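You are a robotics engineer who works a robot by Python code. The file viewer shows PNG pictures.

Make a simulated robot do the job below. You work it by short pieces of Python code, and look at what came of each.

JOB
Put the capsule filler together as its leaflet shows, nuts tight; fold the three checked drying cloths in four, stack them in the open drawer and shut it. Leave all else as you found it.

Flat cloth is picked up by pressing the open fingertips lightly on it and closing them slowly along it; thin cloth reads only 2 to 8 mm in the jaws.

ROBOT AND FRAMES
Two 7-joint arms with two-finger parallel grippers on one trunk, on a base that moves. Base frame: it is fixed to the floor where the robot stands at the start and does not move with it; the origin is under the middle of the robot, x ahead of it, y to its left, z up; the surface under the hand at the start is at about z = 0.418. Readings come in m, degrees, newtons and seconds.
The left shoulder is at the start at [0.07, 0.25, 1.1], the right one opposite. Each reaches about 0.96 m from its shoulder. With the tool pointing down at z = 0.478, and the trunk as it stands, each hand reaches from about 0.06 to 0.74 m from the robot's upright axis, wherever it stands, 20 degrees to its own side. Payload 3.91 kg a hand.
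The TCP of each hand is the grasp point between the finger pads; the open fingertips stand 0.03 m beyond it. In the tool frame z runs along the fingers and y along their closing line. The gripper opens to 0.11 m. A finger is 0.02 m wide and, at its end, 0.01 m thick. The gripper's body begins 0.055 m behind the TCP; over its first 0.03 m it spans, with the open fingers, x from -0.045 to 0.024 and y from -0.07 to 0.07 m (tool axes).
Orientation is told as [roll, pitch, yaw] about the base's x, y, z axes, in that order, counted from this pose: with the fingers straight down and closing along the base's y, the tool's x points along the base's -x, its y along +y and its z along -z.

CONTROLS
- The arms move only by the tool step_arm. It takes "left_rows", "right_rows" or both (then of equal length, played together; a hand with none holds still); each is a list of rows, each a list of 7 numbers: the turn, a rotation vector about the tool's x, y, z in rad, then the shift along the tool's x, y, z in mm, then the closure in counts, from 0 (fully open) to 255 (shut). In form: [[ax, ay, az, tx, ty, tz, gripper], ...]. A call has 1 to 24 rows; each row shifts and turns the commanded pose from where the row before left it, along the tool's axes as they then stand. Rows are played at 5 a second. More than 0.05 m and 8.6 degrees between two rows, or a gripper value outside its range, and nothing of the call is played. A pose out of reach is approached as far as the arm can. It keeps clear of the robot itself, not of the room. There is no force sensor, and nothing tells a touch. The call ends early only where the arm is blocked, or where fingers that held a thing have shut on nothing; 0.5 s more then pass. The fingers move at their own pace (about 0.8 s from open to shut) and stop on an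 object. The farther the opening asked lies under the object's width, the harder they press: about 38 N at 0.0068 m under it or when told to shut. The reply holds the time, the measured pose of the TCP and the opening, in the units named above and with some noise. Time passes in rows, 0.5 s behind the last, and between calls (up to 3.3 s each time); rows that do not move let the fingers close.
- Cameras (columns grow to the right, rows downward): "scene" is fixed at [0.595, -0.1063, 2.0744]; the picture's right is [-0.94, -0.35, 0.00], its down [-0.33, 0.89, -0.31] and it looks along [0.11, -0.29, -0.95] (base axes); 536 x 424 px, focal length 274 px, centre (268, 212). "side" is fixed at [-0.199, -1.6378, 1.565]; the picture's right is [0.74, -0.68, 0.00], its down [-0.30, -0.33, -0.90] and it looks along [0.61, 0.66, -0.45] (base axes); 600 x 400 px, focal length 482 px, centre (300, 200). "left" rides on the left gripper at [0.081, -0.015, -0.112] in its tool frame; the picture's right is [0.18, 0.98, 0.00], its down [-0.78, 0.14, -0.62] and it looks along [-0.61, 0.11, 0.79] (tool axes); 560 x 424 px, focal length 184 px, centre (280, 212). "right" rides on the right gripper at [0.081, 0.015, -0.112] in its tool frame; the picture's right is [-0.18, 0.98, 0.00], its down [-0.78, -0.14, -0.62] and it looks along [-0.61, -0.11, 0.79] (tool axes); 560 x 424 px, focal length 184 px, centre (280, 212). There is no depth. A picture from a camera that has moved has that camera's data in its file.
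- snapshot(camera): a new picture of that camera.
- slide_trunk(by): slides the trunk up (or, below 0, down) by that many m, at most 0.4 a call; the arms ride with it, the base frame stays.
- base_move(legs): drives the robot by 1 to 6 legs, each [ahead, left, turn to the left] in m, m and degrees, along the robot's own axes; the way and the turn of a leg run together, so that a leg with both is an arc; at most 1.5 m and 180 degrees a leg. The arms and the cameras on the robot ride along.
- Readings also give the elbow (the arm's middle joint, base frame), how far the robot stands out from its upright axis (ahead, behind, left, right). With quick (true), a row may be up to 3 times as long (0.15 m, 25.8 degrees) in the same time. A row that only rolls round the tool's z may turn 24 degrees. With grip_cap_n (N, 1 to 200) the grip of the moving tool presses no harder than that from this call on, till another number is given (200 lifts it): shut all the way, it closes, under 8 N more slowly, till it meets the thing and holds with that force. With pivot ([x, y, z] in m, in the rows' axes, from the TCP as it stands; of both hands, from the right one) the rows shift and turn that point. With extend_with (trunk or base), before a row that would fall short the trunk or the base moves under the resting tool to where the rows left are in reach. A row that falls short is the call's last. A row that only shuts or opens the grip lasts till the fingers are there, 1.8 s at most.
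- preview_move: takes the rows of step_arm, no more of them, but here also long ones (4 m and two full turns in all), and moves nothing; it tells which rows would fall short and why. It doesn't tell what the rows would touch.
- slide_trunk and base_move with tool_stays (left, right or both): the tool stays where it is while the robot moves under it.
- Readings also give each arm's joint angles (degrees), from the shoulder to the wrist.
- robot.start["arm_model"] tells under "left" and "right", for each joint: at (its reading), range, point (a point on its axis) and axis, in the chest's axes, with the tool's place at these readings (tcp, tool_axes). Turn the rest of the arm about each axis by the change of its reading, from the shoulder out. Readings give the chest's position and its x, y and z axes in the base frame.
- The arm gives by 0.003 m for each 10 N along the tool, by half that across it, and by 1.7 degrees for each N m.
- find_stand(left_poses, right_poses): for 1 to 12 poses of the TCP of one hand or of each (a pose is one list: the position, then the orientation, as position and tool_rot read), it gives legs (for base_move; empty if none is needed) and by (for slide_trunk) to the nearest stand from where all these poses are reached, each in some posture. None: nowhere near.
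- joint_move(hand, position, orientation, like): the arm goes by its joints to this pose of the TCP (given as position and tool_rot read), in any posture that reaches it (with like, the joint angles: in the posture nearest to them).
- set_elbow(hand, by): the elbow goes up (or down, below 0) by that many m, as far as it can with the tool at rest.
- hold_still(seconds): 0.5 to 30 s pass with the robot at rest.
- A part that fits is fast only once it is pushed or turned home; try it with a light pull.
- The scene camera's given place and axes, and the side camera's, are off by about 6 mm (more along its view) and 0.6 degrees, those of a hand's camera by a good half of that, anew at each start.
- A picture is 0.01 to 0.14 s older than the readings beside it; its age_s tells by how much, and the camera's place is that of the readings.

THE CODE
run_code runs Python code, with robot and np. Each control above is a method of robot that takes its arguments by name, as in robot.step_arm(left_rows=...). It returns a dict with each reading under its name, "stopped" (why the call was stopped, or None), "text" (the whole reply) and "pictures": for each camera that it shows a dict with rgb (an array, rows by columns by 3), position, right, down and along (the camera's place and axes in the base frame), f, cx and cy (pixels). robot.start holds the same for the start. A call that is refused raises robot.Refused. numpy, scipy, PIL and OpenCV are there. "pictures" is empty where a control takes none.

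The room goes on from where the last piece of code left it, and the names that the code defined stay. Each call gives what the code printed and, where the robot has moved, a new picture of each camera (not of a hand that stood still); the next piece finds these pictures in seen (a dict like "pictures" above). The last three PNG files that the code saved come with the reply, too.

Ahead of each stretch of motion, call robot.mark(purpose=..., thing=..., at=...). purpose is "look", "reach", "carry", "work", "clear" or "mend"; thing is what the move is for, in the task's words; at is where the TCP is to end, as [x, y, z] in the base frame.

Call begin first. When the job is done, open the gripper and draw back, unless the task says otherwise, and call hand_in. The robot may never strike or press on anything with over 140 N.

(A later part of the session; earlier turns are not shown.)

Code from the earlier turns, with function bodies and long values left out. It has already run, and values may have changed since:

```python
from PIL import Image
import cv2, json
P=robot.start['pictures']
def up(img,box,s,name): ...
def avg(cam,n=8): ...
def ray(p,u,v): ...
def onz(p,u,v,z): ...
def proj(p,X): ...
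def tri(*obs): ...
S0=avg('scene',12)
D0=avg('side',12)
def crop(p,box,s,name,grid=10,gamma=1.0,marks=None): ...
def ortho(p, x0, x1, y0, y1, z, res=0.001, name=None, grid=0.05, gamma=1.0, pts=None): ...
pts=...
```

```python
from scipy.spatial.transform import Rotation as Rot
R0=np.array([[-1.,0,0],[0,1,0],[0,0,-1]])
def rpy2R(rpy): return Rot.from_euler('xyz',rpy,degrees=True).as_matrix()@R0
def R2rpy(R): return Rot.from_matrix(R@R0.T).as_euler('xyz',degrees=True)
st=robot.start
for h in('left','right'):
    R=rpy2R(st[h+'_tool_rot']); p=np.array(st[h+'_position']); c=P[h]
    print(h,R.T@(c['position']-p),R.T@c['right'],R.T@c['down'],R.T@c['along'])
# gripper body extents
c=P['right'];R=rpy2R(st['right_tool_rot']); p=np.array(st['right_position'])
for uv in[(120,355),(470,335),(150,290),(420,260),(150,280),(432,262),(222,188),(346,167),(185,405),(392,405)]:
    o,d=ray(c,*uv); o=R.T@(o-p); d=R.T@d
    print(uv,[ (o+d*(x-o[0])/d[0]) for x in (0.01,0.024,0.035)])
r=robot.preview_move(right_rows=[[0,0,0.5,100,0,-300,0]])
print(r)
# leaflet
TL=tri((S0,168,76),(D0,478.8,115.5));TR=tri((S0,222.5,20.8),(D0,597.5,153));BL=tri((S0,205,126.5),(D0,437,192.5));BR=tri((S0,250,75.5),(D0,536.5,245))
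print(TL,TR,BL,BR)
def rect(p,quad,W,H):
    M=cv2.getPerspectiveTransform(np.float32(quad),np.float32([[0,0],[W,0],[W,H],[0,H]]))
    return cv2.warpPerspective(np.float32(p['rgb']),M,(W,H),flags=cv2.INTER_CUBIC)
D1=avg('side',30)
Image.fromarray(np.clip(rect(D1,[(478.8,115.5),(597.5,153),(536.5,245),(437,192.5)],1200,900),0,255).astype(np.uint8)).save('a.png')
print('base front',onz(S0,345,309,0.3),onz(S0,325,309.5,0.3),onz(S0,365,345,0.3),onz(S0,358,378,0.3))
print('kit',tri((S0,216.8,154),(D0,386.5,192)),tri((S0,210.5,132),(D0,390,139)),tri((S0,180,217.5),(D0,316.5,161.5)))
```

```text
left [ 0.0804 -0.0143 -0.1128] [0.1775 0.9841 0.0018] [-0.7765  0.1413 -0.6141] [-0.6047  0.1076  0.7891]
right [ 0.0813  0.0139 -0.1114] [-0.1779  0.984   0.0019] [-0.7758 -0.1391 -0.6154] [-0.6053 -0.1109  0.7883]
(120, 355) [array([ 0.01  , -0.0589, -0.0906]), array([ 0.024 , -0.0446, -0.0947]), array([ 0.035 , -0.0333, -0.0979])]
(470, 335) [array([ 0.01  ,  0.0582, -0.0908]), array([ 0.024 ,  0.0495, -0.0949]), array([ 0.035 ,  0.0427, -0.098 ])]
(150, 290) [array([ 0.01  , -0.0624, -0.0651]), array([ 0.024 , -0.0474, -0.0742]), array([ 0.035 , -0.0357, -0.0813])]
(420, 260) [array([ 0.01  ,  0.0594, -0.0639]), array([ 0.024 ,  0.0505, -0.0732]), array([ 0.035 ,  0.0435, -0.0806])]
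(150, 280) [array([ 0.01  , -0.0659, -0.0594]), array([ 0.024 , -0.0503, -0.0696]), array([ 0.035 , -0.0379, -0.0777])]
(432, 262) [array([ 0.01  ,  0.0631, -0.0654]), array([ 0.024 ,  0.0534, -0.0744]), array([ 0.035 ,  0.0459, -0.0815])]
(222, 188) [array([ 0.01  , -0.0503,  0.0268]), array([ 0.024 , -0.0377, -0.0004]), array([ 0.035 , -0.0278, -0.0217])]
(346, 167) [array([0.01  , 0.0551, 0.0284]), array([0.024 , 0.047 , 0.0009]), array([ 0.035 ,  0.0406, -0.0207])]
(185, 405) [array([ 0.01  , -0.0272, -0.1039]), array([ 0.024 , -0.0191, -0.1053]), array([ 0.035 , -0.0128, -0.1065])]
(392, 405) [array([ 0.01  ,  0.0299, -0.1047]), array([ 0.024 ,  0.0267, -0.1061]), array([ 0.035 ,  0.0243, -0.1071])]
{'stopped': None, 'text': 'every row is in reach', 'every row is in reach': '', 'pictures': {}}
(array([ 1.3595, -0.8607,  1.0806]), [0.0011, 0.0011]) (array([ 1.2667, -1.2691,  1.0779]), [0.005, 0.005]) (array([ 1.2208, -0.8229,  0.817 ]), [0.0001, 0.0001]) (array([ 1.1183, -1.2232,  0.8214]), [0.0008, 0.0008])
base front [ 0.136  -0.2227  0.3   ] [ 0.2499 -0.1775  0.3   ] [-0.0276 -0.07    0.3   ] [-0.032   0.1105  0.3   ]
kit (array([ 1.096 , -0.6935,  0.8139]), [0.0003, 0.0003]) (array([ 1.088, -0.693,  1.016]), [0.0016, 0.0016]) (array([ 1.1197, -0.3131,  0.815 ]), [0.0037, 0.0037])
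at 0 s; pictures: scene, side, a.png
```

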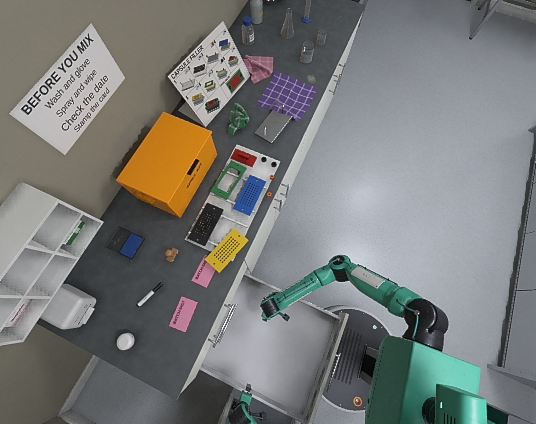

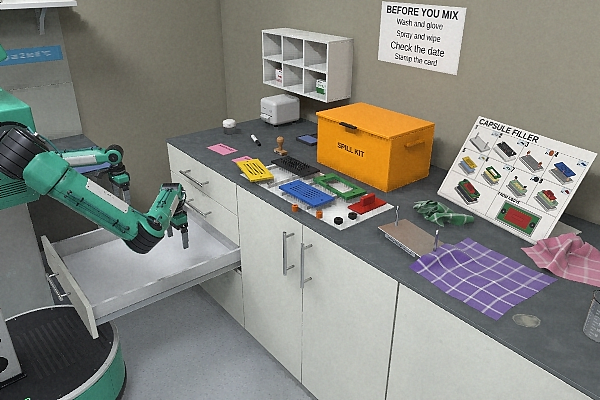

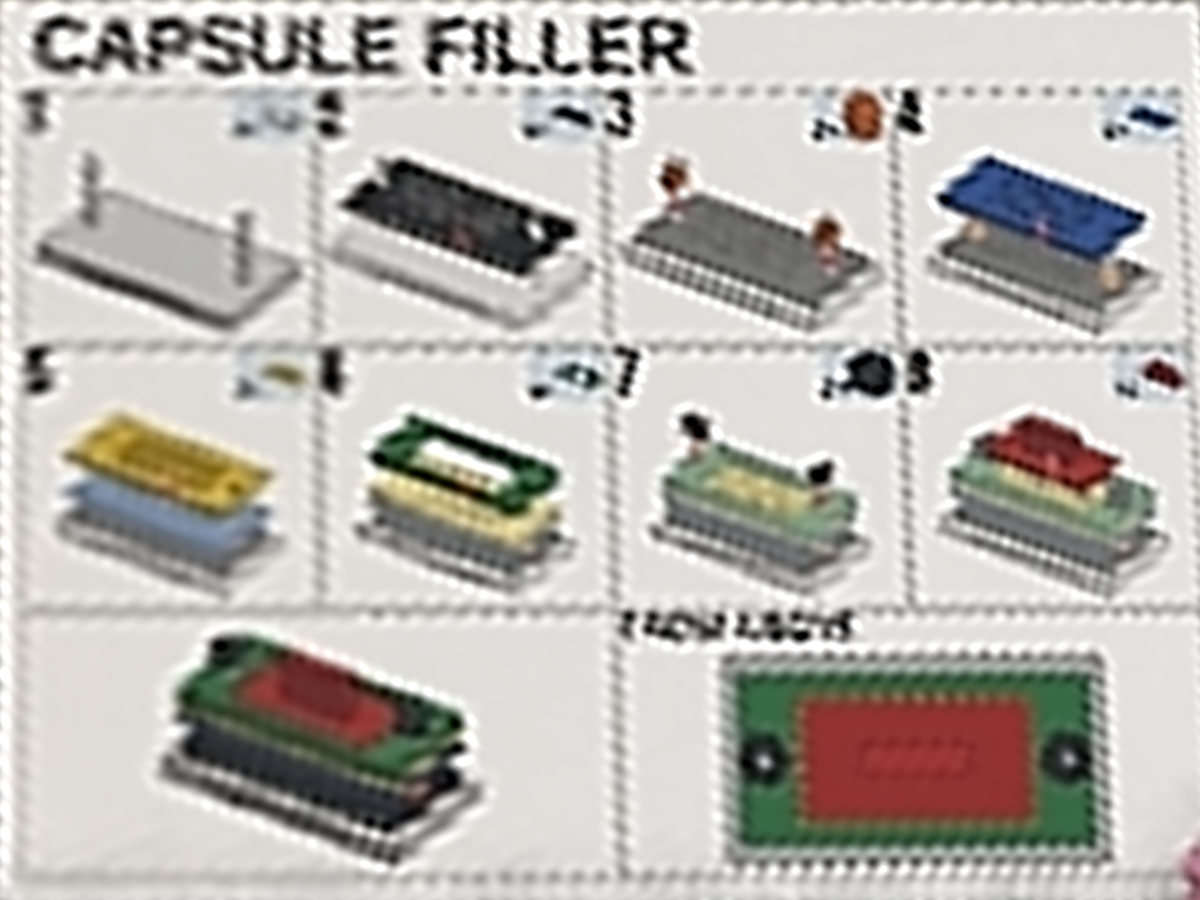

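```python
L=[robot.snapshot(camera='right') for i in range(6)]
print(L[0].keys())
for l in L: print(l['pictures']['right']['position'],l['pictures']['right']['along'],l['pictures']['right']['age_s'])
AM=robot.start['arm_model']
def fk(h,q):
    m=AM[h]; Rr=np.eye(3); t=np.zeros(3); pts=[]; axs=[]
    for i in range(7):
        a=np.array(m['axis'][i]); a=a/np.linalg.norm(a); p=np.array(m['point'][i])
        pts.append(Rr@p+t); axs.append(Rr@a)
        Ri=Rot.from_rotvec(a*np.radians(q[i]-m['at'][i])).as_matrix()
        t=Rr@(p-Ri@p)+t; Rr=Rr@Ri
    return Rr@np.array(m['tcp'])+t, Rr@np.array(m['tool_axes']).T, np.array(pts), np.array(axs)
from scipy.optimize import least_squares
def ik(h,pos,R,chest,head,q0):
    Rc=Rot.from_euler('z',head,degrees=True).as_matrix()
    p=Rc.T@(np.array(pos)-chest); Rt=Rc.T@R; rg=np.array(AM[h]['range'])
    def f(q):
        a,b,_,_=fk(h,q)
        return np.r_[(a-p)*1000,Rot.from_matrix(b@Rt.T).as_rotvec()*300,(q-q0)*0.01]
    r=least_squares(f,np.clip(q0,rg[:,0]+3,rg[:,1]-3),bounds=(rg[:,0]+2,rg[:,1]-2))
    return r.x,np.linalg.norm(r.fun[:6]),Rc@fk(h,r.x)[2][3]+chest
def Ry(yaw,pitch=0,roll=0): return rpy2R([roll,pitch,yaw])
ch=np.array([0.36,-0.82,1.35])
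for h,name,pos,yaws in[('left','black',(0.99,-0.325,0.865),(86,-94)),('left','yellow',(0.845,-0.246,0.865),(70,-110)),('left','blue',(0.848,-0.53,0.865),(86,-94)),('left','green',(0.973,-0.573,0.865),(81,-99)),('left','base',(0.88,-0.96,0.87),(77,-103)),('left','basehi',(0.88,-0.96,0.95),(77,-103)),
   ('right','base',(0.88,-0.96,0.87),(77,-103)),('right','spA',(0.762,-0.57,0.845),(0,80)),('right','nutB',(0.856,-0.74,0.845),(0,80)),('right','purple',(0.87,-1.37,0.84),(0,-90,90)),('right','red',(0.96,-0.72,0.86),(0,))]:
    for y in yaws:
        q,e,el=ik(h,pos,Ry(y),ch,-4,np.array(AM[h]['at']))
        print(h,name,y,q.round(0),round(e,1),el)
```

```text
dict_keys(['stopped', 'text', 'taken', 'pictures'])
[ 0.4908 -0.0813  0.6998] [ 0.6098 -0.1129 -0.7845] 0.023
[ 0.4908 -0.0813  0.6998] [ 0.6098 -0.1129 -0.7845] 0.023
[ 0.4908 -0.0813  0.6998] [ 0.6098 -0.1129 -0.7845] 0.023
[ 0.4908 -0.0813  0.6998] [ 0.6098 -0.1129 -0.7845] 0.023
[ 0.4908 -0.0813  0.6998] [ 0.6098 -0.1129 -0.7845] 0.023
[ 0.4908 -0.0813  0.6998] [ 0.6098 -0.1129 -0.7845] 0.023
left black 86 [ 27.  39. -15.  65.  41. -89.  85.] 0.0 [ 0.6206 -0.3421  1.0782]
left black -94 [ 35.  50. -41.  65.  60. -78. -86.] 0.0 [ 0.6304 -0.2924  1.1387]
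left yellow 70 [ -2.  48.   3.  84.  49. -87.  67.] 0.0 [ 0.4771 -0.2771  1.0863]
left yellow -110 [  10.   70.  -34.   84.   71.  -66. -100.] 0.0 [ 0.511  -0.2069  1.2108]
left blue 86 [   4.   22.   -8.  105.   23. -104.  103.] 0.0 [ 0.4985 -0.4311  0.9815]
left blue -94 [ 25.  52. -52. 105.  52. -81. -48.] 0.0 [ 0.5848 -0.2783  1.1233]
left green 81 [ 24.  20. -20.  82.  26. -99. 101.] 0.0 [ 0.6237 -0.4561  1.0139]
left green -99 [ 39.  37. -54.  82.  52. -84. -61.] 0.0 [ 0.673  -0.3608  1.1031]
left base 77 [  26.  -14.  -39.   71.    7. -100.  123.] 0.0 [ 0.6218 -0.6982  1.0137]
left base -103 [ 45.  -1. -71.  71.  41. -90. -35.] 0.0 [ 0.7282 -0.6222  1.073 ]
left basehi 77 [  29.  -16.  -37.   79.    6. -111.  123.] 0.0 [ 0.6332 -0.709   1.0241]
left basehi -103 [ 49.   0. -68.  79.  46. -99. -31.] 0.0 [ 0.7508 -0.6153  1.0971]
right base 77 [ 48.  28. -76.  92.  53. -84. -19.] 0.0 [ 0.6702 -1.2611  1.1111]
right base -103 [  21.    9.  -33.   92.   19. -104.  133.] 0.0 [ 0.5632 -1.1377  0.9864]
right spA 0 [ 45. -21. -90.  60.  45. -83.  79.] 3.8 [ 0.6787 -0.9311  1.092 ]
right spA 80 [ 45. -21. -90.  60.  45. -83.  -1.] 3.8 [ 0.6788 -0.9311  1.0921]
right nutB 0 [ 39.  -2. -70.  73.  36. -91.  61.] 0.0 [ 0.6682 -1.0592  1.0459]
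right nutB 80 [ 48.   0. -83.  73.  48. -84. -11.] 0.0 [ 0.7093 -1.0764  1.0859]
right purple 0 [ 32.  56. -50.  75.  64. -72.   9.] 0.0 [ 0.5225 -1.4045  1.1537]
right purple -90 [ 23.  49. -32.  75.  55. -79.  94.] 0.0 [ 0.5084 -1.3795  1.1104]
right purple 90 [ 37.  58. -59.  75.  68. -68. -80.] 0.0 [ 0.5314 -1.4129  1.1743]
right red 0 [ 49. -12. -66.  47.  40. -84.  50.] 0.0 [ 0.7143 -0.9917  1.1054]
at 0 s; pictures: none, as the robot has not moved
```

```python
from scipy.spatial.transform import Slerp
CAMT={'left':dict(p=np.array([0.081,-0.015,-0.112])),'right':dict(p=np.array([0.081,0.015,-0.112]))}
LAST=dict(robot.start); GR={'left':0,'right':0}; LOG=[]
def upd(r,quiet=False):
    global LAST
    LAST=r; LOG.append({k:v for k,v in r.items() if k!='pictures'})
    if not quiet:
        print('t',r.get('time_s'),'stopped',r['stopped'])
        for h in('left','right'): print(' ',h,r[h+'_position'],r[h+'_tool_rot'],r[h+'_gripper_width'],r[h+'_joint angles'])
    return r
def meas(h): return np.array(LAST[h+'_position']),rpy2R(LAST[h+'_tool_rot'])
CMD={h:meas(h) for h in('left','right')}
def cnt(w): return float(np.clip(255*(1-w/0.11),0,255))
def dense(p0,R0_,g0,keys,v,w,rad):
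    # keys: (pos,R,grip); None keeps. returns samples along a path with rounded corners
    Ps=[np.array(p0,float)];Rs=[R0_];Gs=[g0]
    for k in keys:
        Ps.append(Ps[-1] if k[0] is None else np.array(k[0],float)); Rs.append(Rs[-1] if k[1] is None else k[1]); Gs.append(Gs[-1] if (len(k)<3 or k[2] is None) else k[2])
    n=len(Ps)-1; sl=Slerp(np.arange(n+1),Rot.from_matrix(np.array(Rs)))
    u=np.linspace(0,n,n*100+1); Ps=np.array(Ps)
    Pd=np.stack([np.interp(u,np.arange(n+1),Ps[:,i]) for i in range(3)],1)
    for i in range(1,n):
        la=np.linalg.norm(Ps[i]-Ps[i-1]); lb=np.linalg.norm(Ps[i+1]-Ps[i])
        if min(la,lb)<1e-4: continue
        a=min(rad/la,0.5); b=min(rad/lb,0.5)
        A=Ps[i]+(Ps[i-1]-Ps[i])*a; B=Ps[i]+(Ps[i+1]-Ps[i])*b
        m=(u>=i-a)&(u<=i+b); t=np.where(u[m]<i,0.5*(u[m]-(i-a))/a,0.5+0.5*(u[m]-i)/b)[:,None]
        Pd[m]=(1-t)**2*A+2*t*(1-t)*Ps[i]+t*t*B
    Rd=sl(u); ang=np.degrees((Rd[:-1].inv()*Rd[1:]).magnitude())
    vv=np.array([ (k[3] if len(k)>3 and k[3] else v) for k in keys]); vs=vv[np.minimum(u[:-1].astype(int),n-1)]
    ds=np.maximum(np.linalg.norm(np.diff(Pd,axis=0),axis=1)/vs,ang/w)+1e-7
    return dict(u=u,P=Pd,sl=sl,G=np.interp(u,np.arange(n+1),Gs),s=np.r_[0,np.cumsum(ds)])
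def sample(D,n,ea=1.5):
    t=np.linspace(0,n,n*20+1); e=min(ea,n/2)
    vel=np.minimum(1,np.minimum(t,n-t)/e); c=np.r_[0,np.cumsum((vel[1:]+vel[:-1])/2)]; c=c/c[-1]
    uu=np.interp(c[::20]*D['s'][-1],D['s'],D['u']); uu[0]=0; uu[-1]=D['u'][-1]
    return np.stack([np.interp(uu,D['u'],D['P'][:,i]) for i in range(3)],1),D['sl'](uu).as_matrix(),np.interp(uu,D['u'],D['G'])
def torows(Pp,Rr,G):
    return [list(map(float,np.r_[Rot.from_matrix(Rr[i].T@Rr[i+1]).as_rotvec(),1000*Rr[i].T@(Pp[i+1]-Pp[i]),np.clip(round(G[i+1]),0,255)])) for i in range(len(Pp)-1)]
def play(tr,preview=False,quiet=False,**kw):
    rows={h:torows(*tr[h]) for h in tr}; n=len(next(iter(rows.values())))
    if preview:
        k=int(np.ceil(n/24)); idx=sorted(set(list(range(0,n,k))+[n]))
        print(n,'rows:',robot.preview_move(**{h+'_rows':torows(tr[h][0][idx],tr[h][1][idx],tr[h][2][idx]) for h in tr})['text']); return
    nc=int(np.ceil(n/24)); b=np.linspace(0,n,nc+1).round().astype(int)
    for a,e in zip(b[:-1],b[1:]):
        r=robot.step_arm(**{h+'_rows':rows[h][a:e] for h in tr},**kw)
        for h in tr: CMD[h]=(tr[h][0][e].copy(),tr[h][1][e].copy()); GR[h]=rows[h][e-1][6]
        upd(r,quiet or e<n)
        if r['stopped']:
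            print('STOPPED',r['text']); 
            for h in tr: CMD[h]=meas(h)
            break
    if not quiet:
        for h in tr:
            p,R=meas(h); print('  err',h,((p-CMD[h][0])*1000).round(1),np.degrees(Rot.from_matrix(R@CMD[h][1].T).as_rotvec()).round(2),'rows',n)
    return r
def go(left=None,right=None,v=0.042,w=8.0,rad=0.04,preview=False,quiet=False,nmin=1,**kw):
    Ds={h:dense(*CMD[h],GR[h],k,v,w,rad) for h,k in(('left',left),('right',right)) if k}
    s=max(D['s'][-1] for D in Ds.values()); n=max(nmin,int(np.ceil(s+1.5)) if s>0.5 else 1)
    return play({h:sample(D,n) for h,D in Ds.items()},preview,quiet,**kw)
def resync():
    for h in('left','right'): CMD[h]=meas(h)
def grip(left=None,right=None,n=1,**kw):
    a={}
    for h,g in(('left',left),('right',right)):
        if g is not None:
            a[h+'_rows']=[[0,0,0,0,0,0,float(round(GR[h]+(g-GR[h])*(i+1)/n))] for i in range(n)]; GR[h]=round(g)
    return upd(robot.step_arm(**a,**kw))
robot.mark(purpose='reach',thing='purple drying cloth lying on the filler base',at=[0.87,-1.275,0.84])
upd(robot.slide_trunk(by=0.25)); resync()
r=go(left=[((0.53,0.38,1.0),Ry(-90))],right=[((0.53,-0.36,1.0),Ry(88),cnt(0.05))])
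print(r['text'],r['pictures'].keys())
```

```text
t 3.5 stopped None
  left [0.5369, 0.3303, 0.8754] [0.0, 0.4, 0.2] 0.1101 [23.1, 40.7, -35.7, 95.2, 45.8, -92.0, 30.2]
  right [0.5726, -0.0953, 0.8375] [-0.3, -0.2, 0.3] 0.1101 [39.7, 19.9, -62.1, 81.0, 42.9, -87.2, 50.0]
t 7.6 stopped None
  left [0.5285, 0.3795, 1.002] [0.2, 0.1, -89.8] 0.1101 [35.7, 57.6, -43.2, 105.8, 64.1, -94.1, -54.1]
  right [0.5281, -0.3607, 1.0024] [-0.4, -0.2, 88.0] 0.0489 [49.6, 61.2, -62.4, 106.8, 69.7, -86.4, -46.4]
  err left [-1.5 -0.5  2. ] [ 0.1 -0.2  0.2] rows 13
  err right [-1.9 -0.7  2.4] [ 0.19 -0.41 -0.  ] rows 13
time_s: 7.6
left_position: [0.5285, 0.3795, 1.002]
left_tool_rot: [0.2, 0.1, -89.8]
left_gripper_width: 0.1101
left_joint angles: [35.7, 57.6, -43.2, 105.8, 64.1, -94.1, -54.1]
left_elbow: [0.214, 0.581, 1.1749]
right_position: [0.5281, -0.3607, 1.0024]
right_tool_rot: [-0.4, -0.2, 88.0]
right_gripper_width: 0.0489
right_joint angles: [49.6, 61.2, -62.4, 106.8, 69.7, -86.4, -46.4]
right_elbow: [0.235, -0.5921, 1.2209]
left joints allow a turn about the tool's z of: [120.0, -240.0]
right joints allow a turn about the tool's z of: [230.0, -120.0]
trunk travel left (down, up): [-0.785, 0.155]
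robot x, y, heading: [-0.0023, 0.0041, -0.2]
stands out: [0.6, 0.29, 0.67, 0.67]
chest position: [0.004, 0.0001, 1.3493]
chest axes: [[1.0, 0.0, -0.0031], [0.0, 1.0, 0.0], [0.0031, 0.0, 1.0]] dict_keys([])
at 8 s; pictures: scene, right, left, side
```

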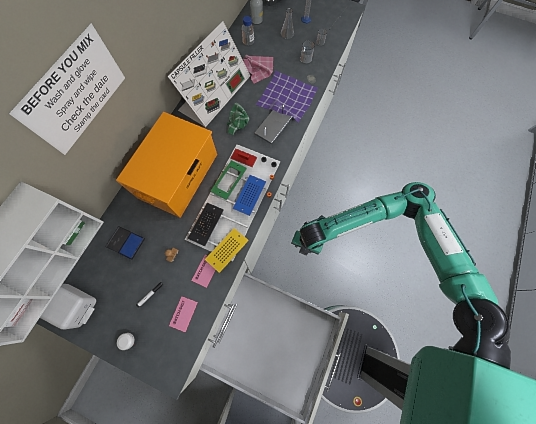

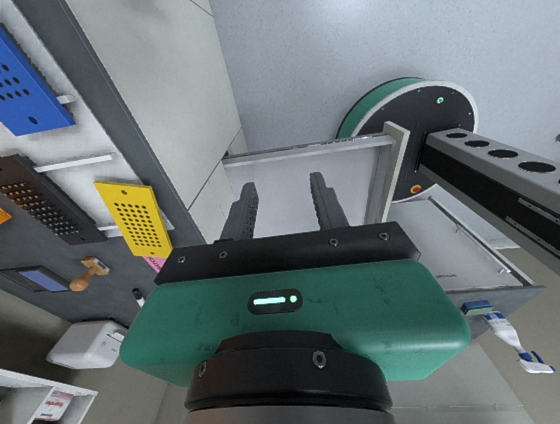

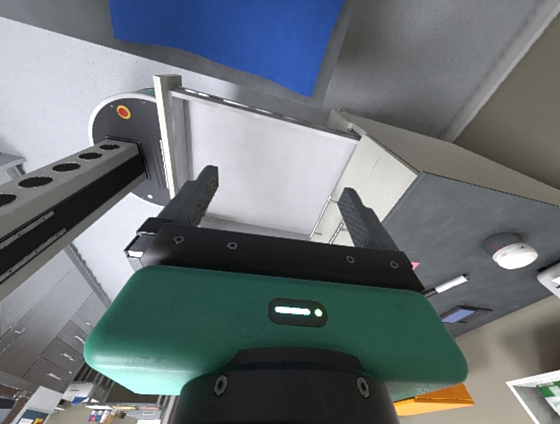

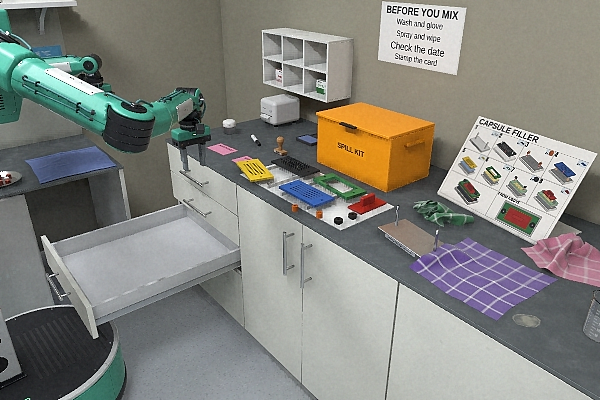

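```python
A1={c:avg(c,6) for c in('scene','side','left','right')}
crop(A1['right'],(200,60,500,240),4,'a.png')
crop(A1['left'],(80,50,420,260),4,'b.png')
crop(A1['scene'],(180,250,420,424),5,'c.png')
```

```text
at 8 s; pictures: a.png, b.png, c.png
```

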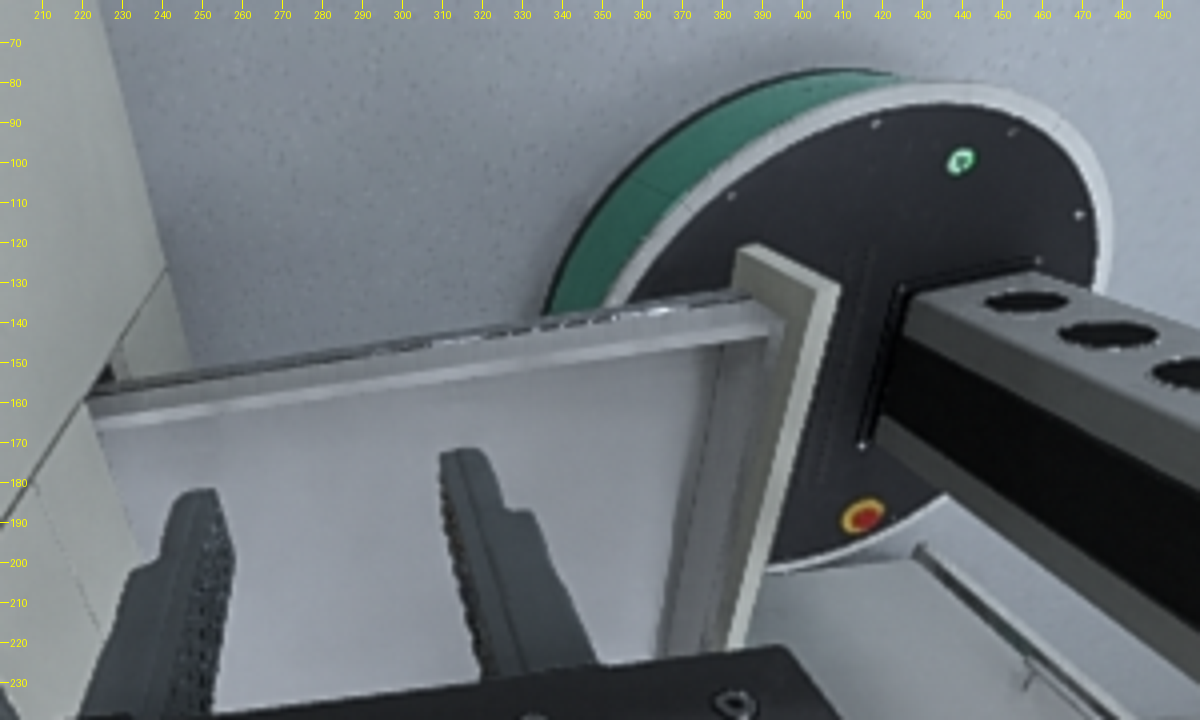

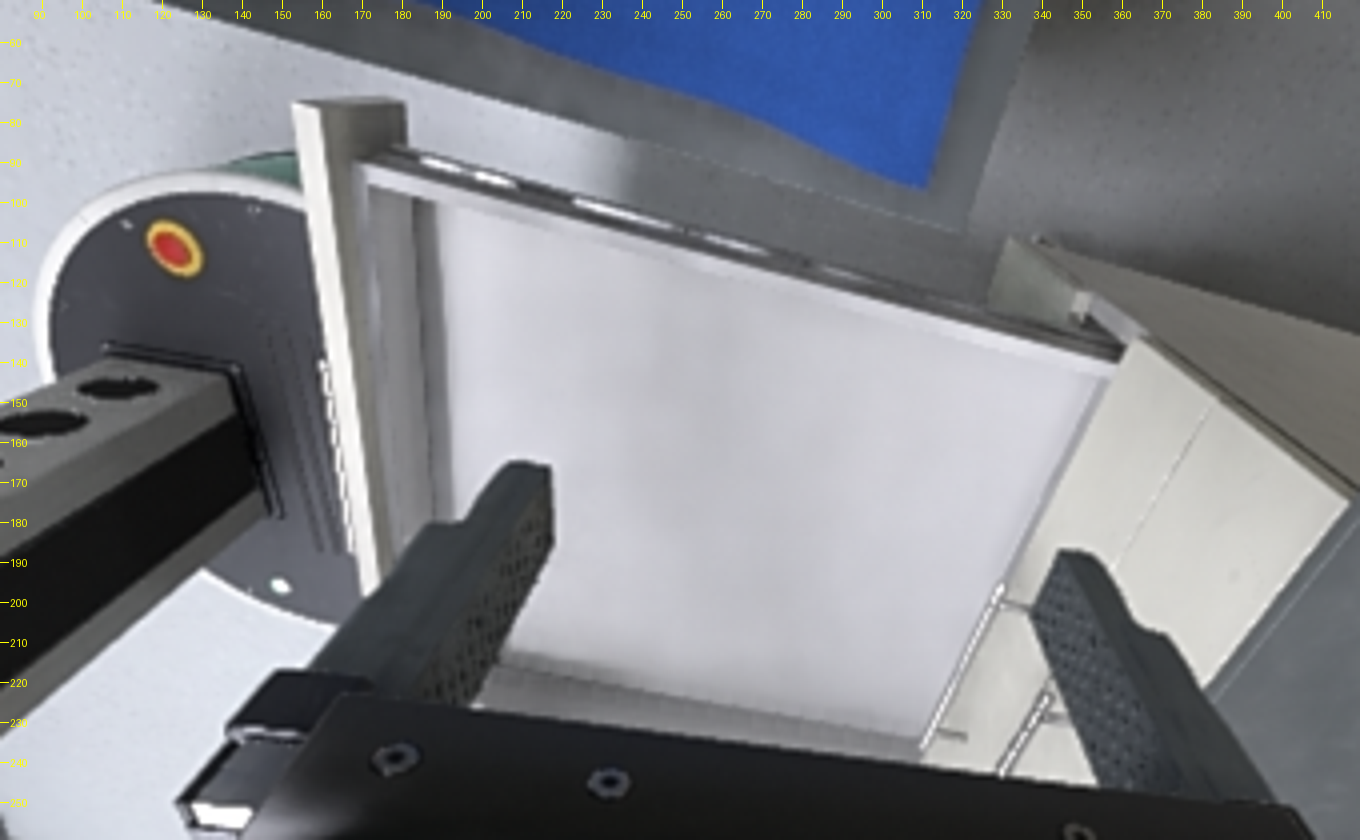

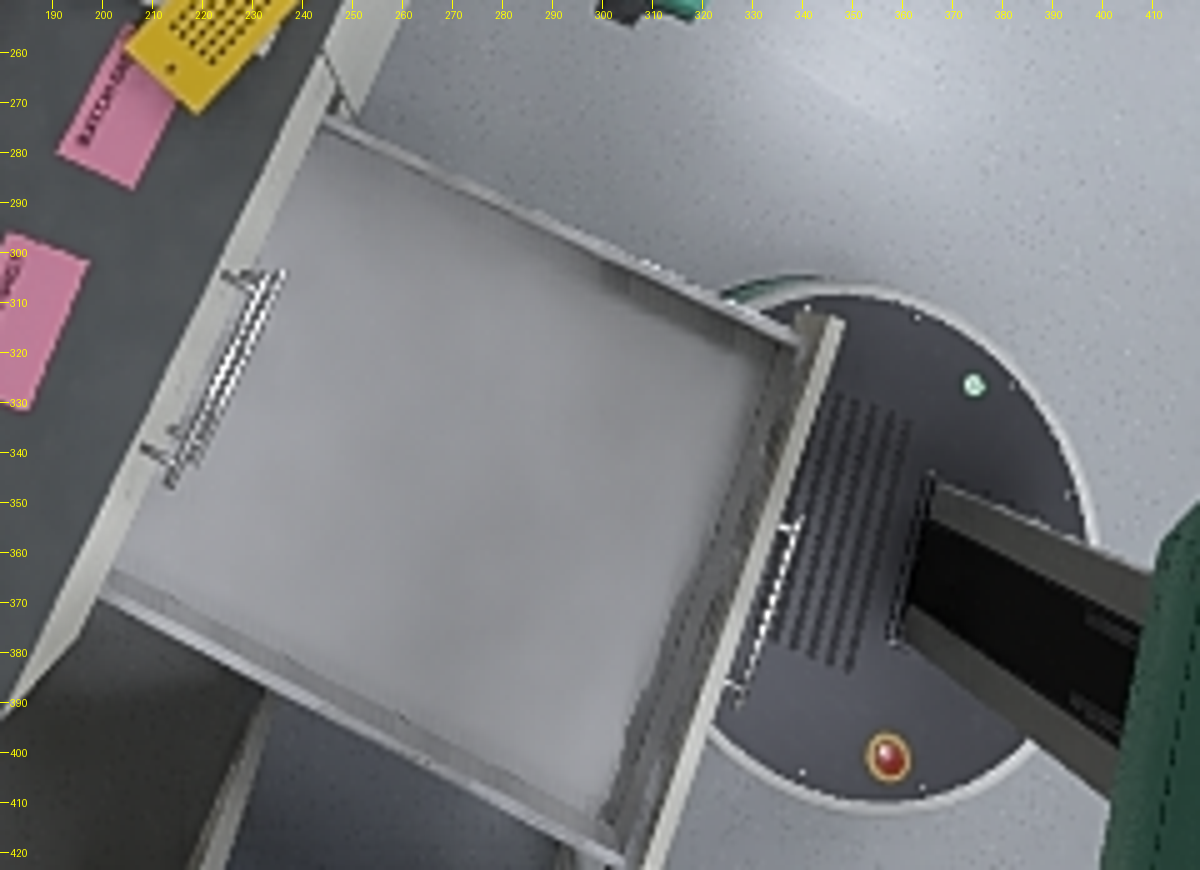

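```python
S,Lc,Rc,D=A1['scene'],A1['left'],A1['right'],A1['side']
print('front top R',tri((S,348.3,314),(Rc,409.5,131),(D,85,305)))
print('front top L',tri((Lc,152.5,75),(D,40.5,236)))
print('side back R',tri((S,244,273.5),(Rc,223,165),(D,239,248)))
print('side back L',tri((S,200,368),(Lc,358,142)))
print('mast',tri((S,365.5,344.5),(Rc,425,131.5)),tri((S,358,378),(Rc,415,170.5),(Lc,138.5,142)))
print('estop',tri((S,357,401),(Rc,415.5,188.5),(Lc,123,111.5)))
print('handle',tri((S,339.5,353),(Lc,167.5,188),(D,61,299)),tri((S,326.5,391),(Lc,160.5,140),(D,46,273)))
r=upd(robot.base_move(legs=[[0.03,-0.42,0],[0.33,-0.41,-4]])); resync(); print(r['text'])
```

```text
front top R (array([ 0.1565, -0.1957,  0.5139]), [0.0122, 0.0125, 0.0127])
front top L (array([0.1876, 0.3899, 0.5207]), [0.0046, 0.0046])
side back R (array([ 0.7761, -0.2037,  0.4806]), [0.0081, 0.0105, 0.0046])
side back L (array([0.8047, 0.3213, 0.4969]), [0.0029, 0.0029])
mast (array([-0.0606, -0.08  ,  0.2416]), [0.0123, 0.0123]) (array([-0.0502,  0.0993,  0.2737]), [0.0169, 0.0115, 0.0093])
estop (array([-0.0793,  0.2145,  0.2677]), [0.0181, 0.0119, 0.0108])
handle (array([0.1311, 0.0046, 0.4522]), [0.0146, 0.0097, 0.0115]) (array([0.1448, 0.201 , 0.4564]), [0.0153, 0.0072, 0.0133])
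t 13.3 stopped None
  left [0.8993, -0.5034, 1.0019] [0.2, 0.1, -93.8] 0.1101 [35.8, 57.6, -43.3, 105.8, 64.1, -94.1, -54.1]
  right [0.849, -1.242, 1.0016] [-0.3, -0.2, 84.0] 0.0489 [49.6, 61.1, -62.4, 106.6, 69.7, -86.4, -46.5]
time_s: 13.3
left_position: [0.8993, -0.5034, 1.0019]
left_tool_rot: [0.2, 0.1, -93.8]
left_gripper_width: 0.1101
left_joint angles: [35.8, 57.6, -43.3, 105.8, 64.1, -94.1, -54.1]
left_elbow: [0.599, -0.281, 1.1749]
right_position: [0.849, -1.242, 1.0016]
right_tool_rot: [-0.3, -0.2, 84.0]
right_gripper_width: 0.0489
right_joint angles: [49.6, 61.1, -62.4, 106.6, 69.7, -86.4, -46.5]
right_elbow: [0.5402, -1.4509, 1.2211]
trunk travel left (down, up): [-0.785, 0.155]
robot x, y, heading: [0.3459, -0.8466, -3.9]
stands out: [0.6, 0.29, 0.66, 0.67]
chest position: [0.3508, -0.8458, 1.3492]
chest axes: [[0.9977, -0.0683, -0.0036], [0.0683, 0.9977, 0.0004], [0.0035, -0.0006, 1.0]]
at 13 s; pictures: scene, right, left, side
```

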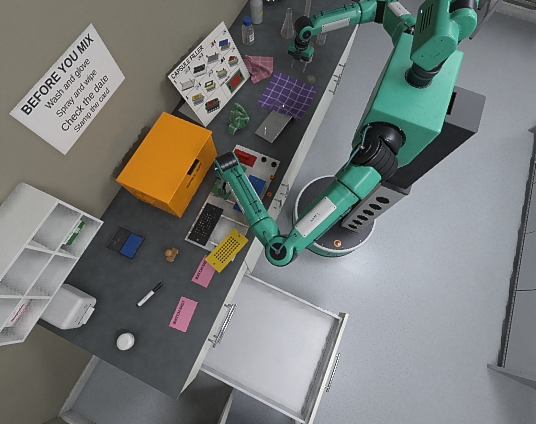

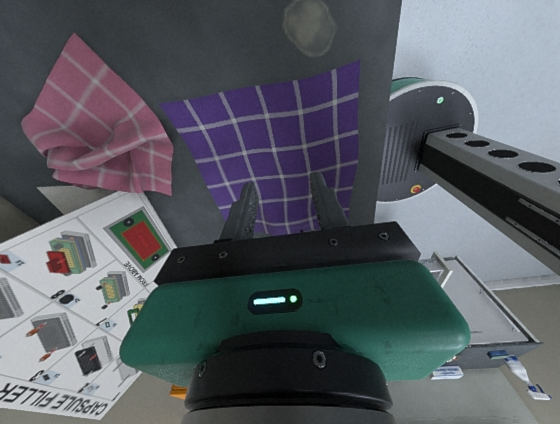

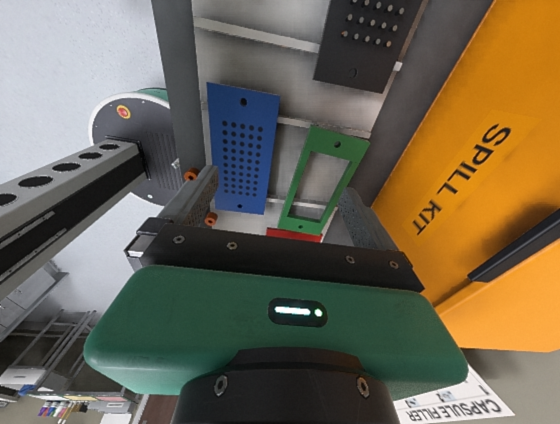

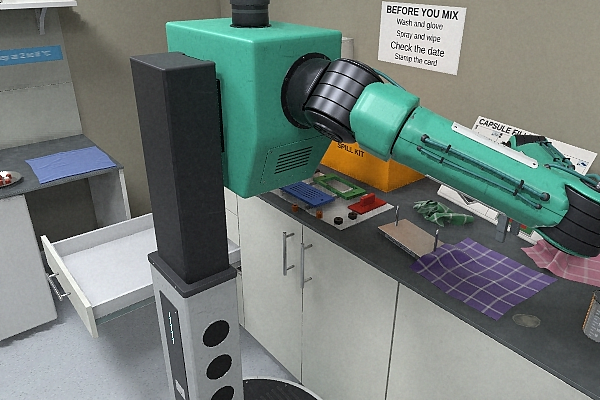

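```python
A2={c:avg(c,8) for c in('scene','side','left','right')}
def rot180(p): return p['rgb'][::-1,::-1]
crop(rot180(A2['right']),(370,0,560,250),5,'a.png',grid=0,gamma=0.8)
crop(A2['left'],(170,0,430,250),5,'b.png',gamma=0.8)
crop(A2['right'],(0,0,420,260),3,'c.png',gamma=0.7,grid=20)
```

```text
at 13 s; pictures: a.png, b.png, c.png
```

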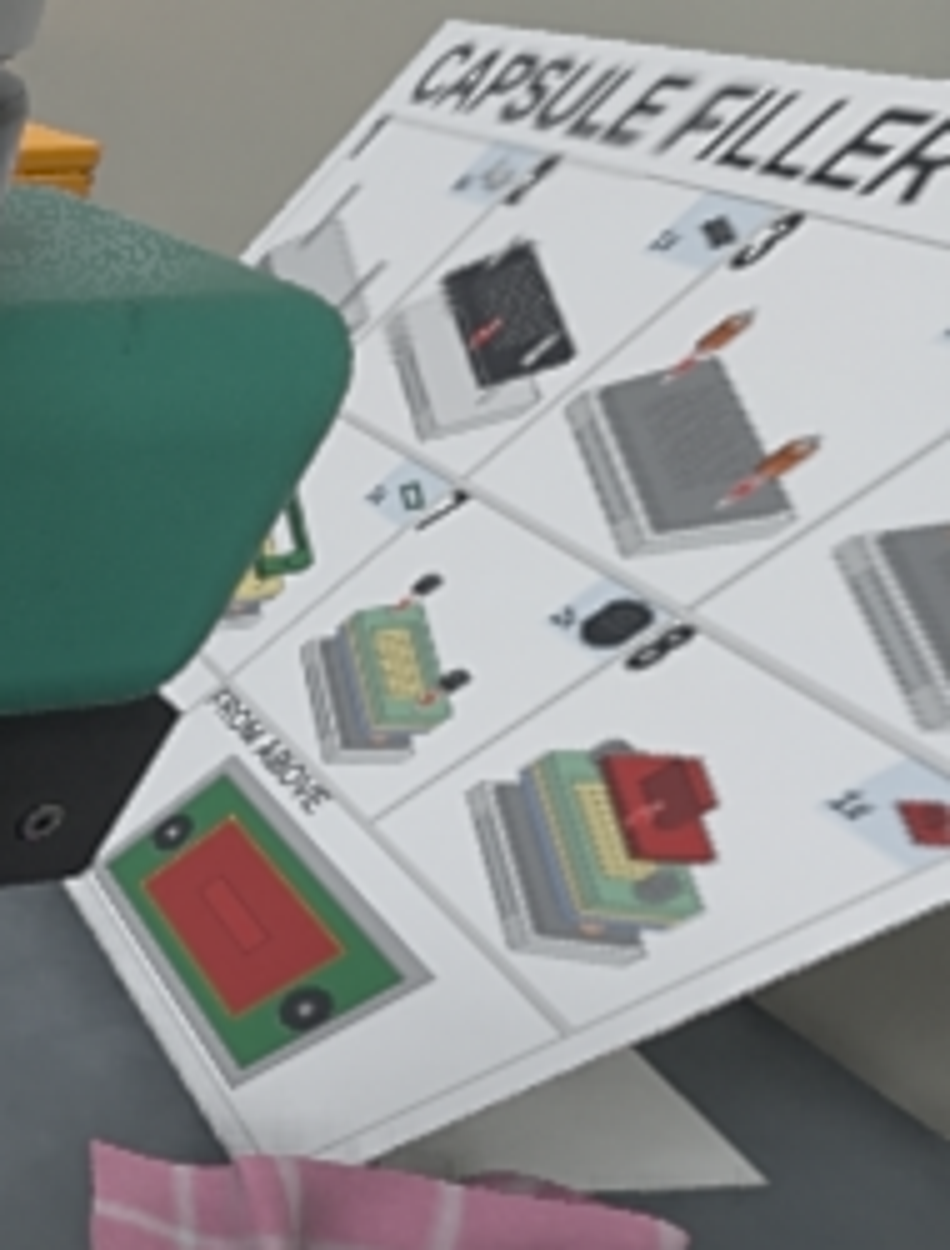

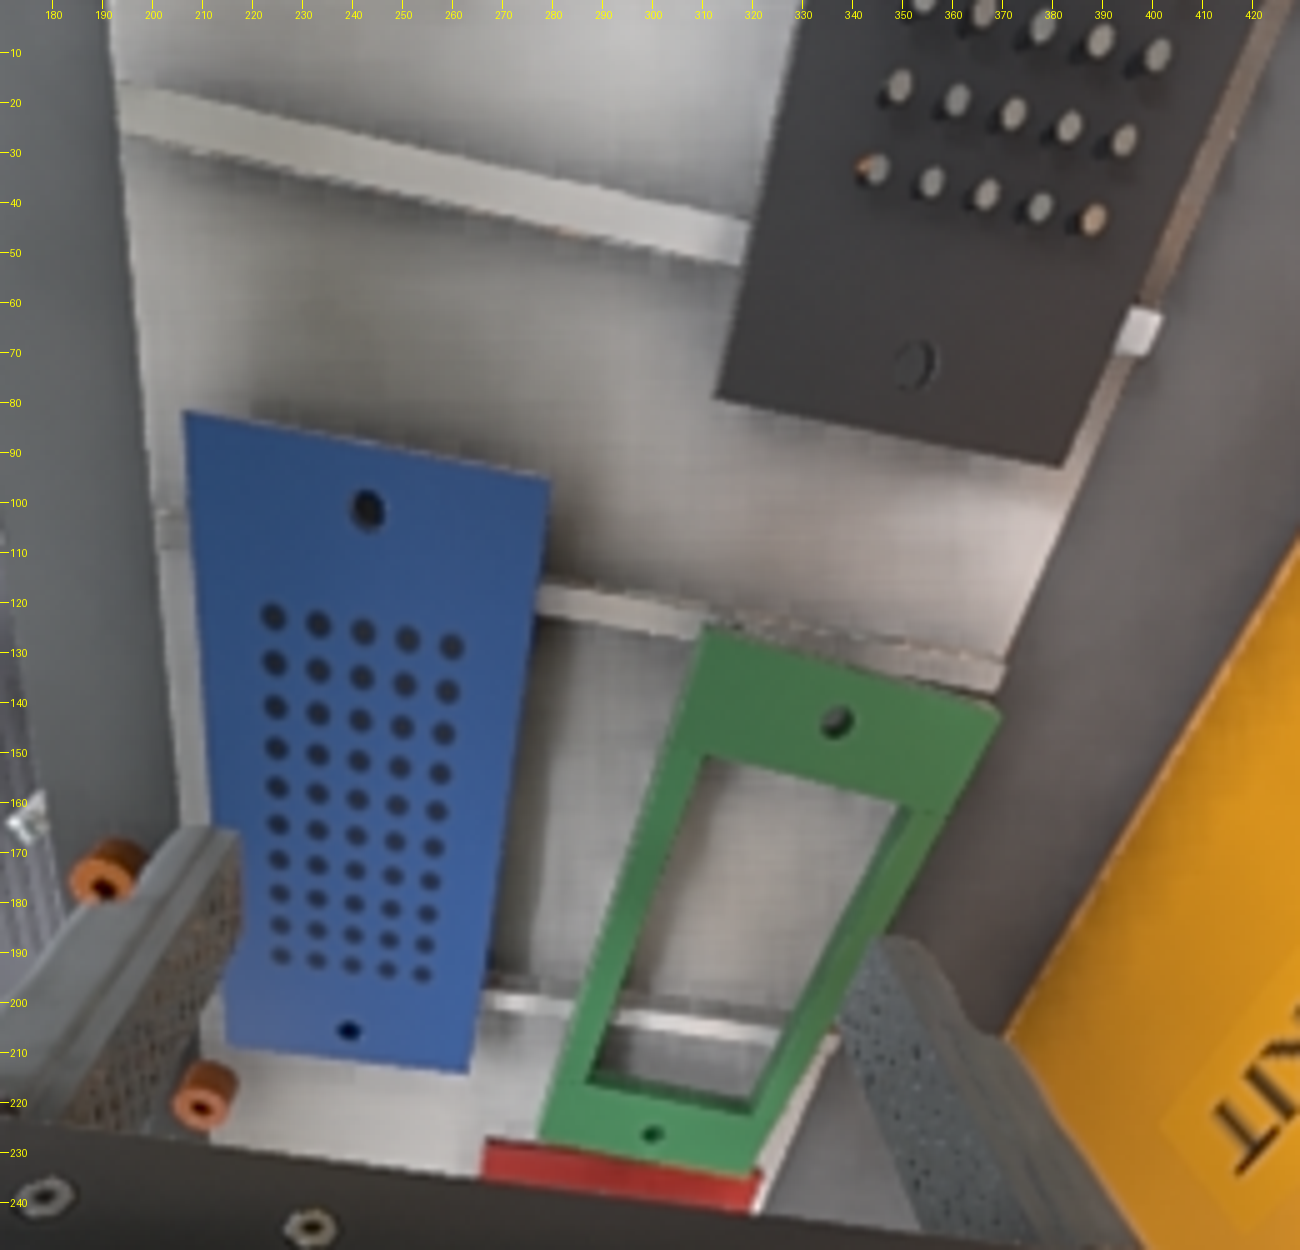

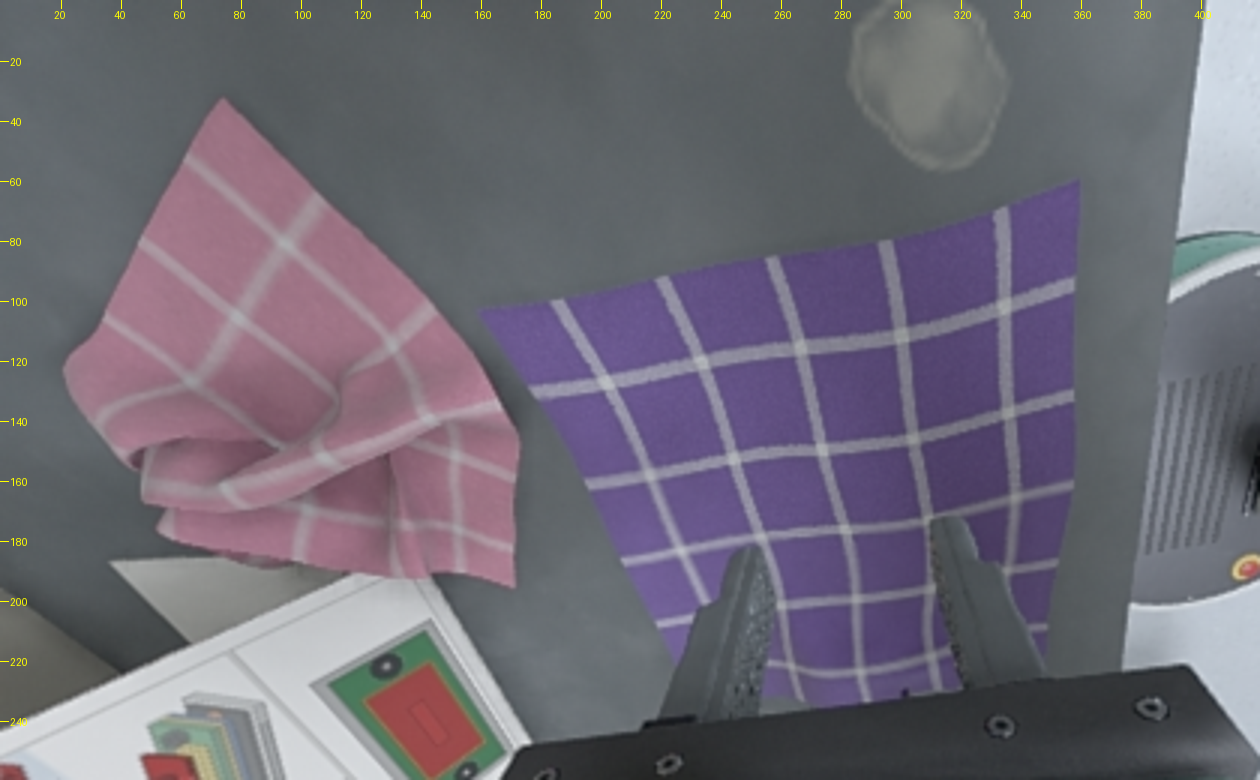

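```python
Rc,Lc=A2['right'],A2['left']
for k,a,b,c in[('fr',(317.3,86.8),(496.5,320),(359.5,59.5)),('br',(275,70),(558,279),(158.5,103)),('pinkc',(253.5,83.3),(520.5,247.5),(171,195.5)),('pinkc2',(272.8,56.6),None,(73.5,31.5))]:
    print(k,tri((S0,*a),(Rc,*c)),tri((D0,*b),(Rc,*c)) if b else '',onz(Rc,*c,0.812))
for k,a,b,c in[('bh2',(241.9,209),(290.5,183.6),(242.8,101.3)),('bh1',(256.4,180.1),(321.5,199.5),(239.2,205.5)),('gh2',(219.3,192),(324.3,176),(336.7,143.8)),('gh1',(237.3,165),(353.4,192),(300,226.3)),('kh',(213.4,208),(308,170.8),(352.5,72.5))]:
    print(k,tri((S0,*a),(Lc,*c)),tri((D0,*b),(Lc,*c)),onz(Lc,*c,0.842))
ortho(Rc,0.65,1.3,-1.5,-0.95,0.812,0.0007,'a.png',gamma=0.7)
ortho(Lc,0.72,1.12,-0.75,-0.3,0.842,0.0004,'b.png',gamma=0.7)
```

```text
fr (array([ 0.7297, -1.2997,  0.8033]), [0.0049, 0.0049]) (array([ 0.7297, -1.3023,  0.8178]), [0.0001, 0.0001]) [ 0.7278 -1.302   0.812 ]
br (array([ 1.0068, -1.3324,  0.8   ]), [0.0032, 0.0032]) (array([ 1.0001, -1.3327,  0.8174]), [0.0, 0.0]) [ 1.0033 -1.3328  0.812 ]
pinkc (array([ 1.0866, -1.1916,  0.8071]), [0.0022, 0.0022]) (array([ 1.0821, -1.1949,  0.8155]), [0.0004, 0.0004]) [ 1.0851 -1.1938  0.812 ]
pinkc2 (array([ 1.0536, -1.4238,  0.8014]), [0.0042, 0.0042])  [ 1.0506 -1.4228  0.812 ]
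bh2 (array([ 0.8507, -0.453 ,  0.8527]), [0.0052, 0.0052]) (array([ 0.8458, -0.4573,  0.8454]), [0.0024, 0.0024]) [ 0.847  -0.4594  0.842 ]
bh1 (array([ 0.8413, -0.6083,  0.8627]), [0.0024, 0.0024]) (array([ 0.8378, -0.6221,  0.8453]), [0.002, 0.002]) [ 0.8386 -0.6262  0.842 ]
gh2 (array([ 1.0518, -0.5549,  0.6435]), [0.0018, 0.0018]) (array([ 0.9789, -0.495 ,  0.8487]), [0.0018, 0.0018]) [ 0.9828 -0.498   0.842 ]
gh1 (array([ 0.9565, -0.651 ,  0.8581]), [0.0018, 0.0018]) (array([ 0.9561, -0.6582,  0.8478]), [0.0014, 0.0014]) [ 0.9587 -0.6647  0.842 ]
kh (array([ 0.9881, -0.4146,  0.8163]), [0.0034, 0.0034]) (array([ 0.9734, -0.4139,  0.8456]), [0.0022, 0.0022]) [ 0.9764 -0.4152  0.842 ]
at 13 s; pictures: a.png, b.png
```

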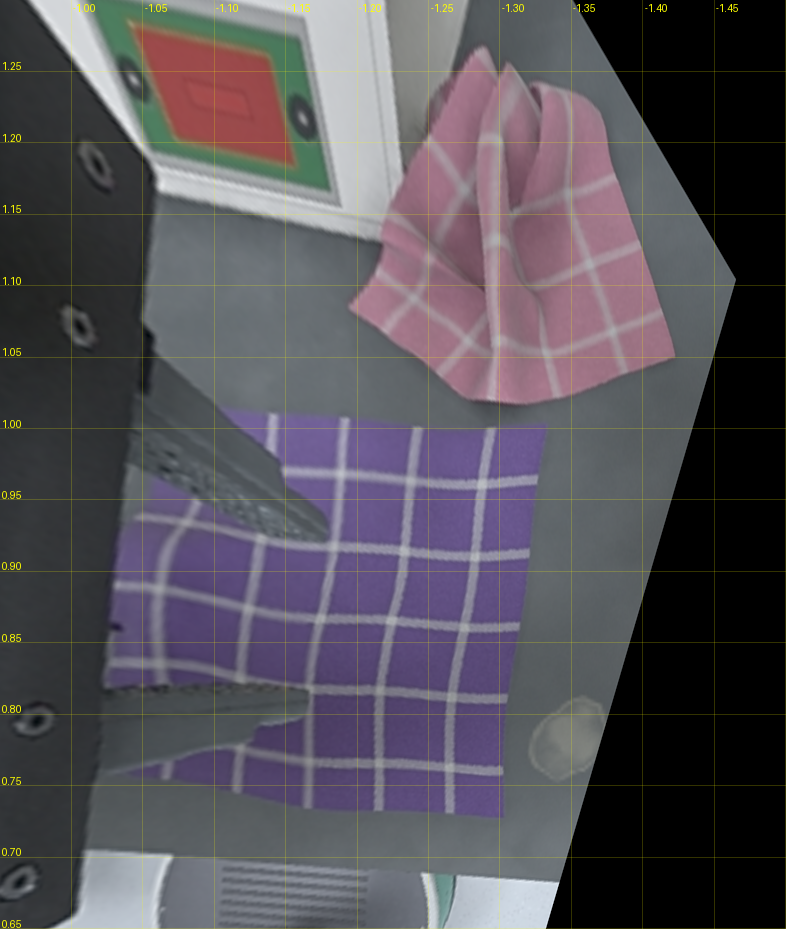

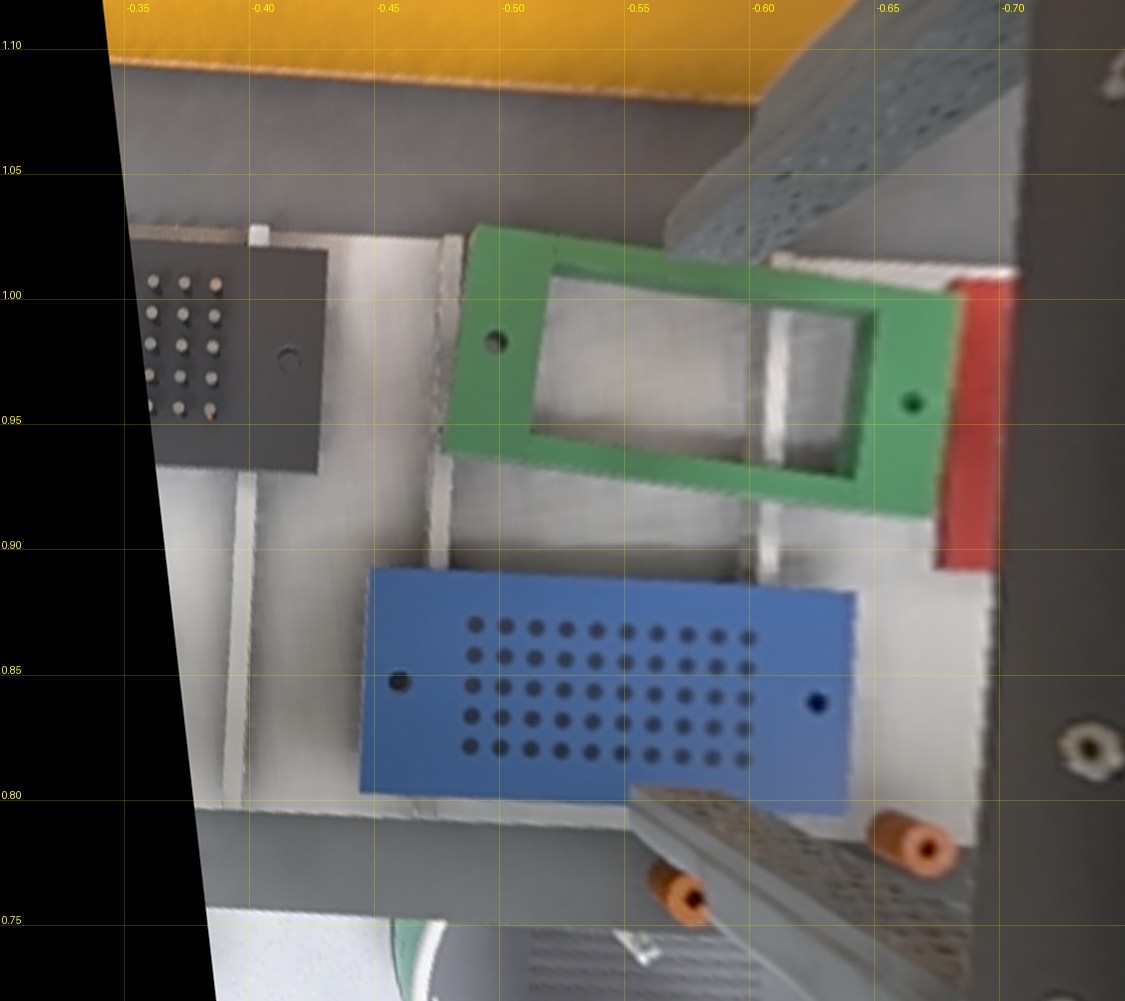

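```python
robot.mark(purpose='reach',thing='purple drying cloth lying on the filler base',at=[0.868,-1.29,0.843])
r=go(right=[((0.868,-1.288,0.875),Ry(84),cnt(0.05))])
A3=avg('right',8)
def cross_fit(p,uv,r=6):
    # centre of a bright crossing: peak of the blurred brightness
    g=cv2.GaussianBlur(np.float32(p['rgb'][...,1]),(0,0),r/2); u,v=int(round(uv[0])),int(round(uv[1]))
    w=g[v-r:v+r+1,u-r:u+r+1]; j,i=np.unravel_index(w.argmax(),w.shape); U,V=u-r+i,v-r+j
    du=(g[V,U-1]-g[V,U+1])/(2*(g[V,U-1]-2*g[V,U]+g[V,U+1])); dv=(g[V-1,U]-g[V+1,U])/(2*(g[V-1,U]-2*g[V,U]+g[V+1,U]))
    return U+du,V+dv
for uv in[(202,127),(233,120.5),(266,115),(300,111),(334,101),(244,152),(273.5,149),(303.5,146),(335,137)]:
    a=cross_fit(A2['right'],uv,5); X=onz(A2['right'],*a,0.815); b=cross_fit(A3,proj(A3,X),9)
    print(np.round(a,1),np.round(b,1),*tri((A2['right'],*a),(A3,*b)))
```

```text
t 14.6 stopped None
  left [0.8988, -0.5029, 1.002] [0.2, 0.1, -93.8] 0.1101 [35.7, 57.6, -43.2, 105.8, 64.1, -94.1, -54.1]
  right [0.8683, -1.2877, 0.8753] [-0.1, 0.1, 84.1] 0.0489 [42.3, 56.2, -65.2, 89.3, 64.6, -73.5, -56.9]
  err right [0.3 0.3 0.3] [-0.11 -0.09  0.1 ] rows 5
[201.7 127.2] [200.  194.9] [ 0.9587 -1.2878  0.8175] [0.0, 0.0]
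[233.2 120.4] [240.5 185.5] [ 0.913  -1.2826  0.8103] [0.0016, 0.0016]
[266.2 115.4] [289.5 182.4] [ 0.861  -1.2757  0.8175] [0.0004, 0.0004]
[300.  111.5] [337.8 177.2] [ 0.8125 -1.2668  0.8159] [0.0, 0.0]
[334.3 101.9] [387.9 166.6] [ 0.764  -1.2649  0.816 ] [0.0001, 0.0001]
[244.1 152.5] [258.9 222.4] [ 0.9108 -1.2352  0.8207] [0.0011, 0.0011]
[273.6 149.4] [297.1 219.6] [ 0.8648 -1.2267  0.8205] [0.0, 0.0]
[303.9 145.7] [334.6 211.2] [ 0.8176 -1.2126  0.8029] [0.0009, 0.0009]
[335.9 136.8] [382.6 204.8] [ 0.7663 -1.2166  0.815 ] [0.0, 0.0]
at 15 s; pictures: scene, right, side
```

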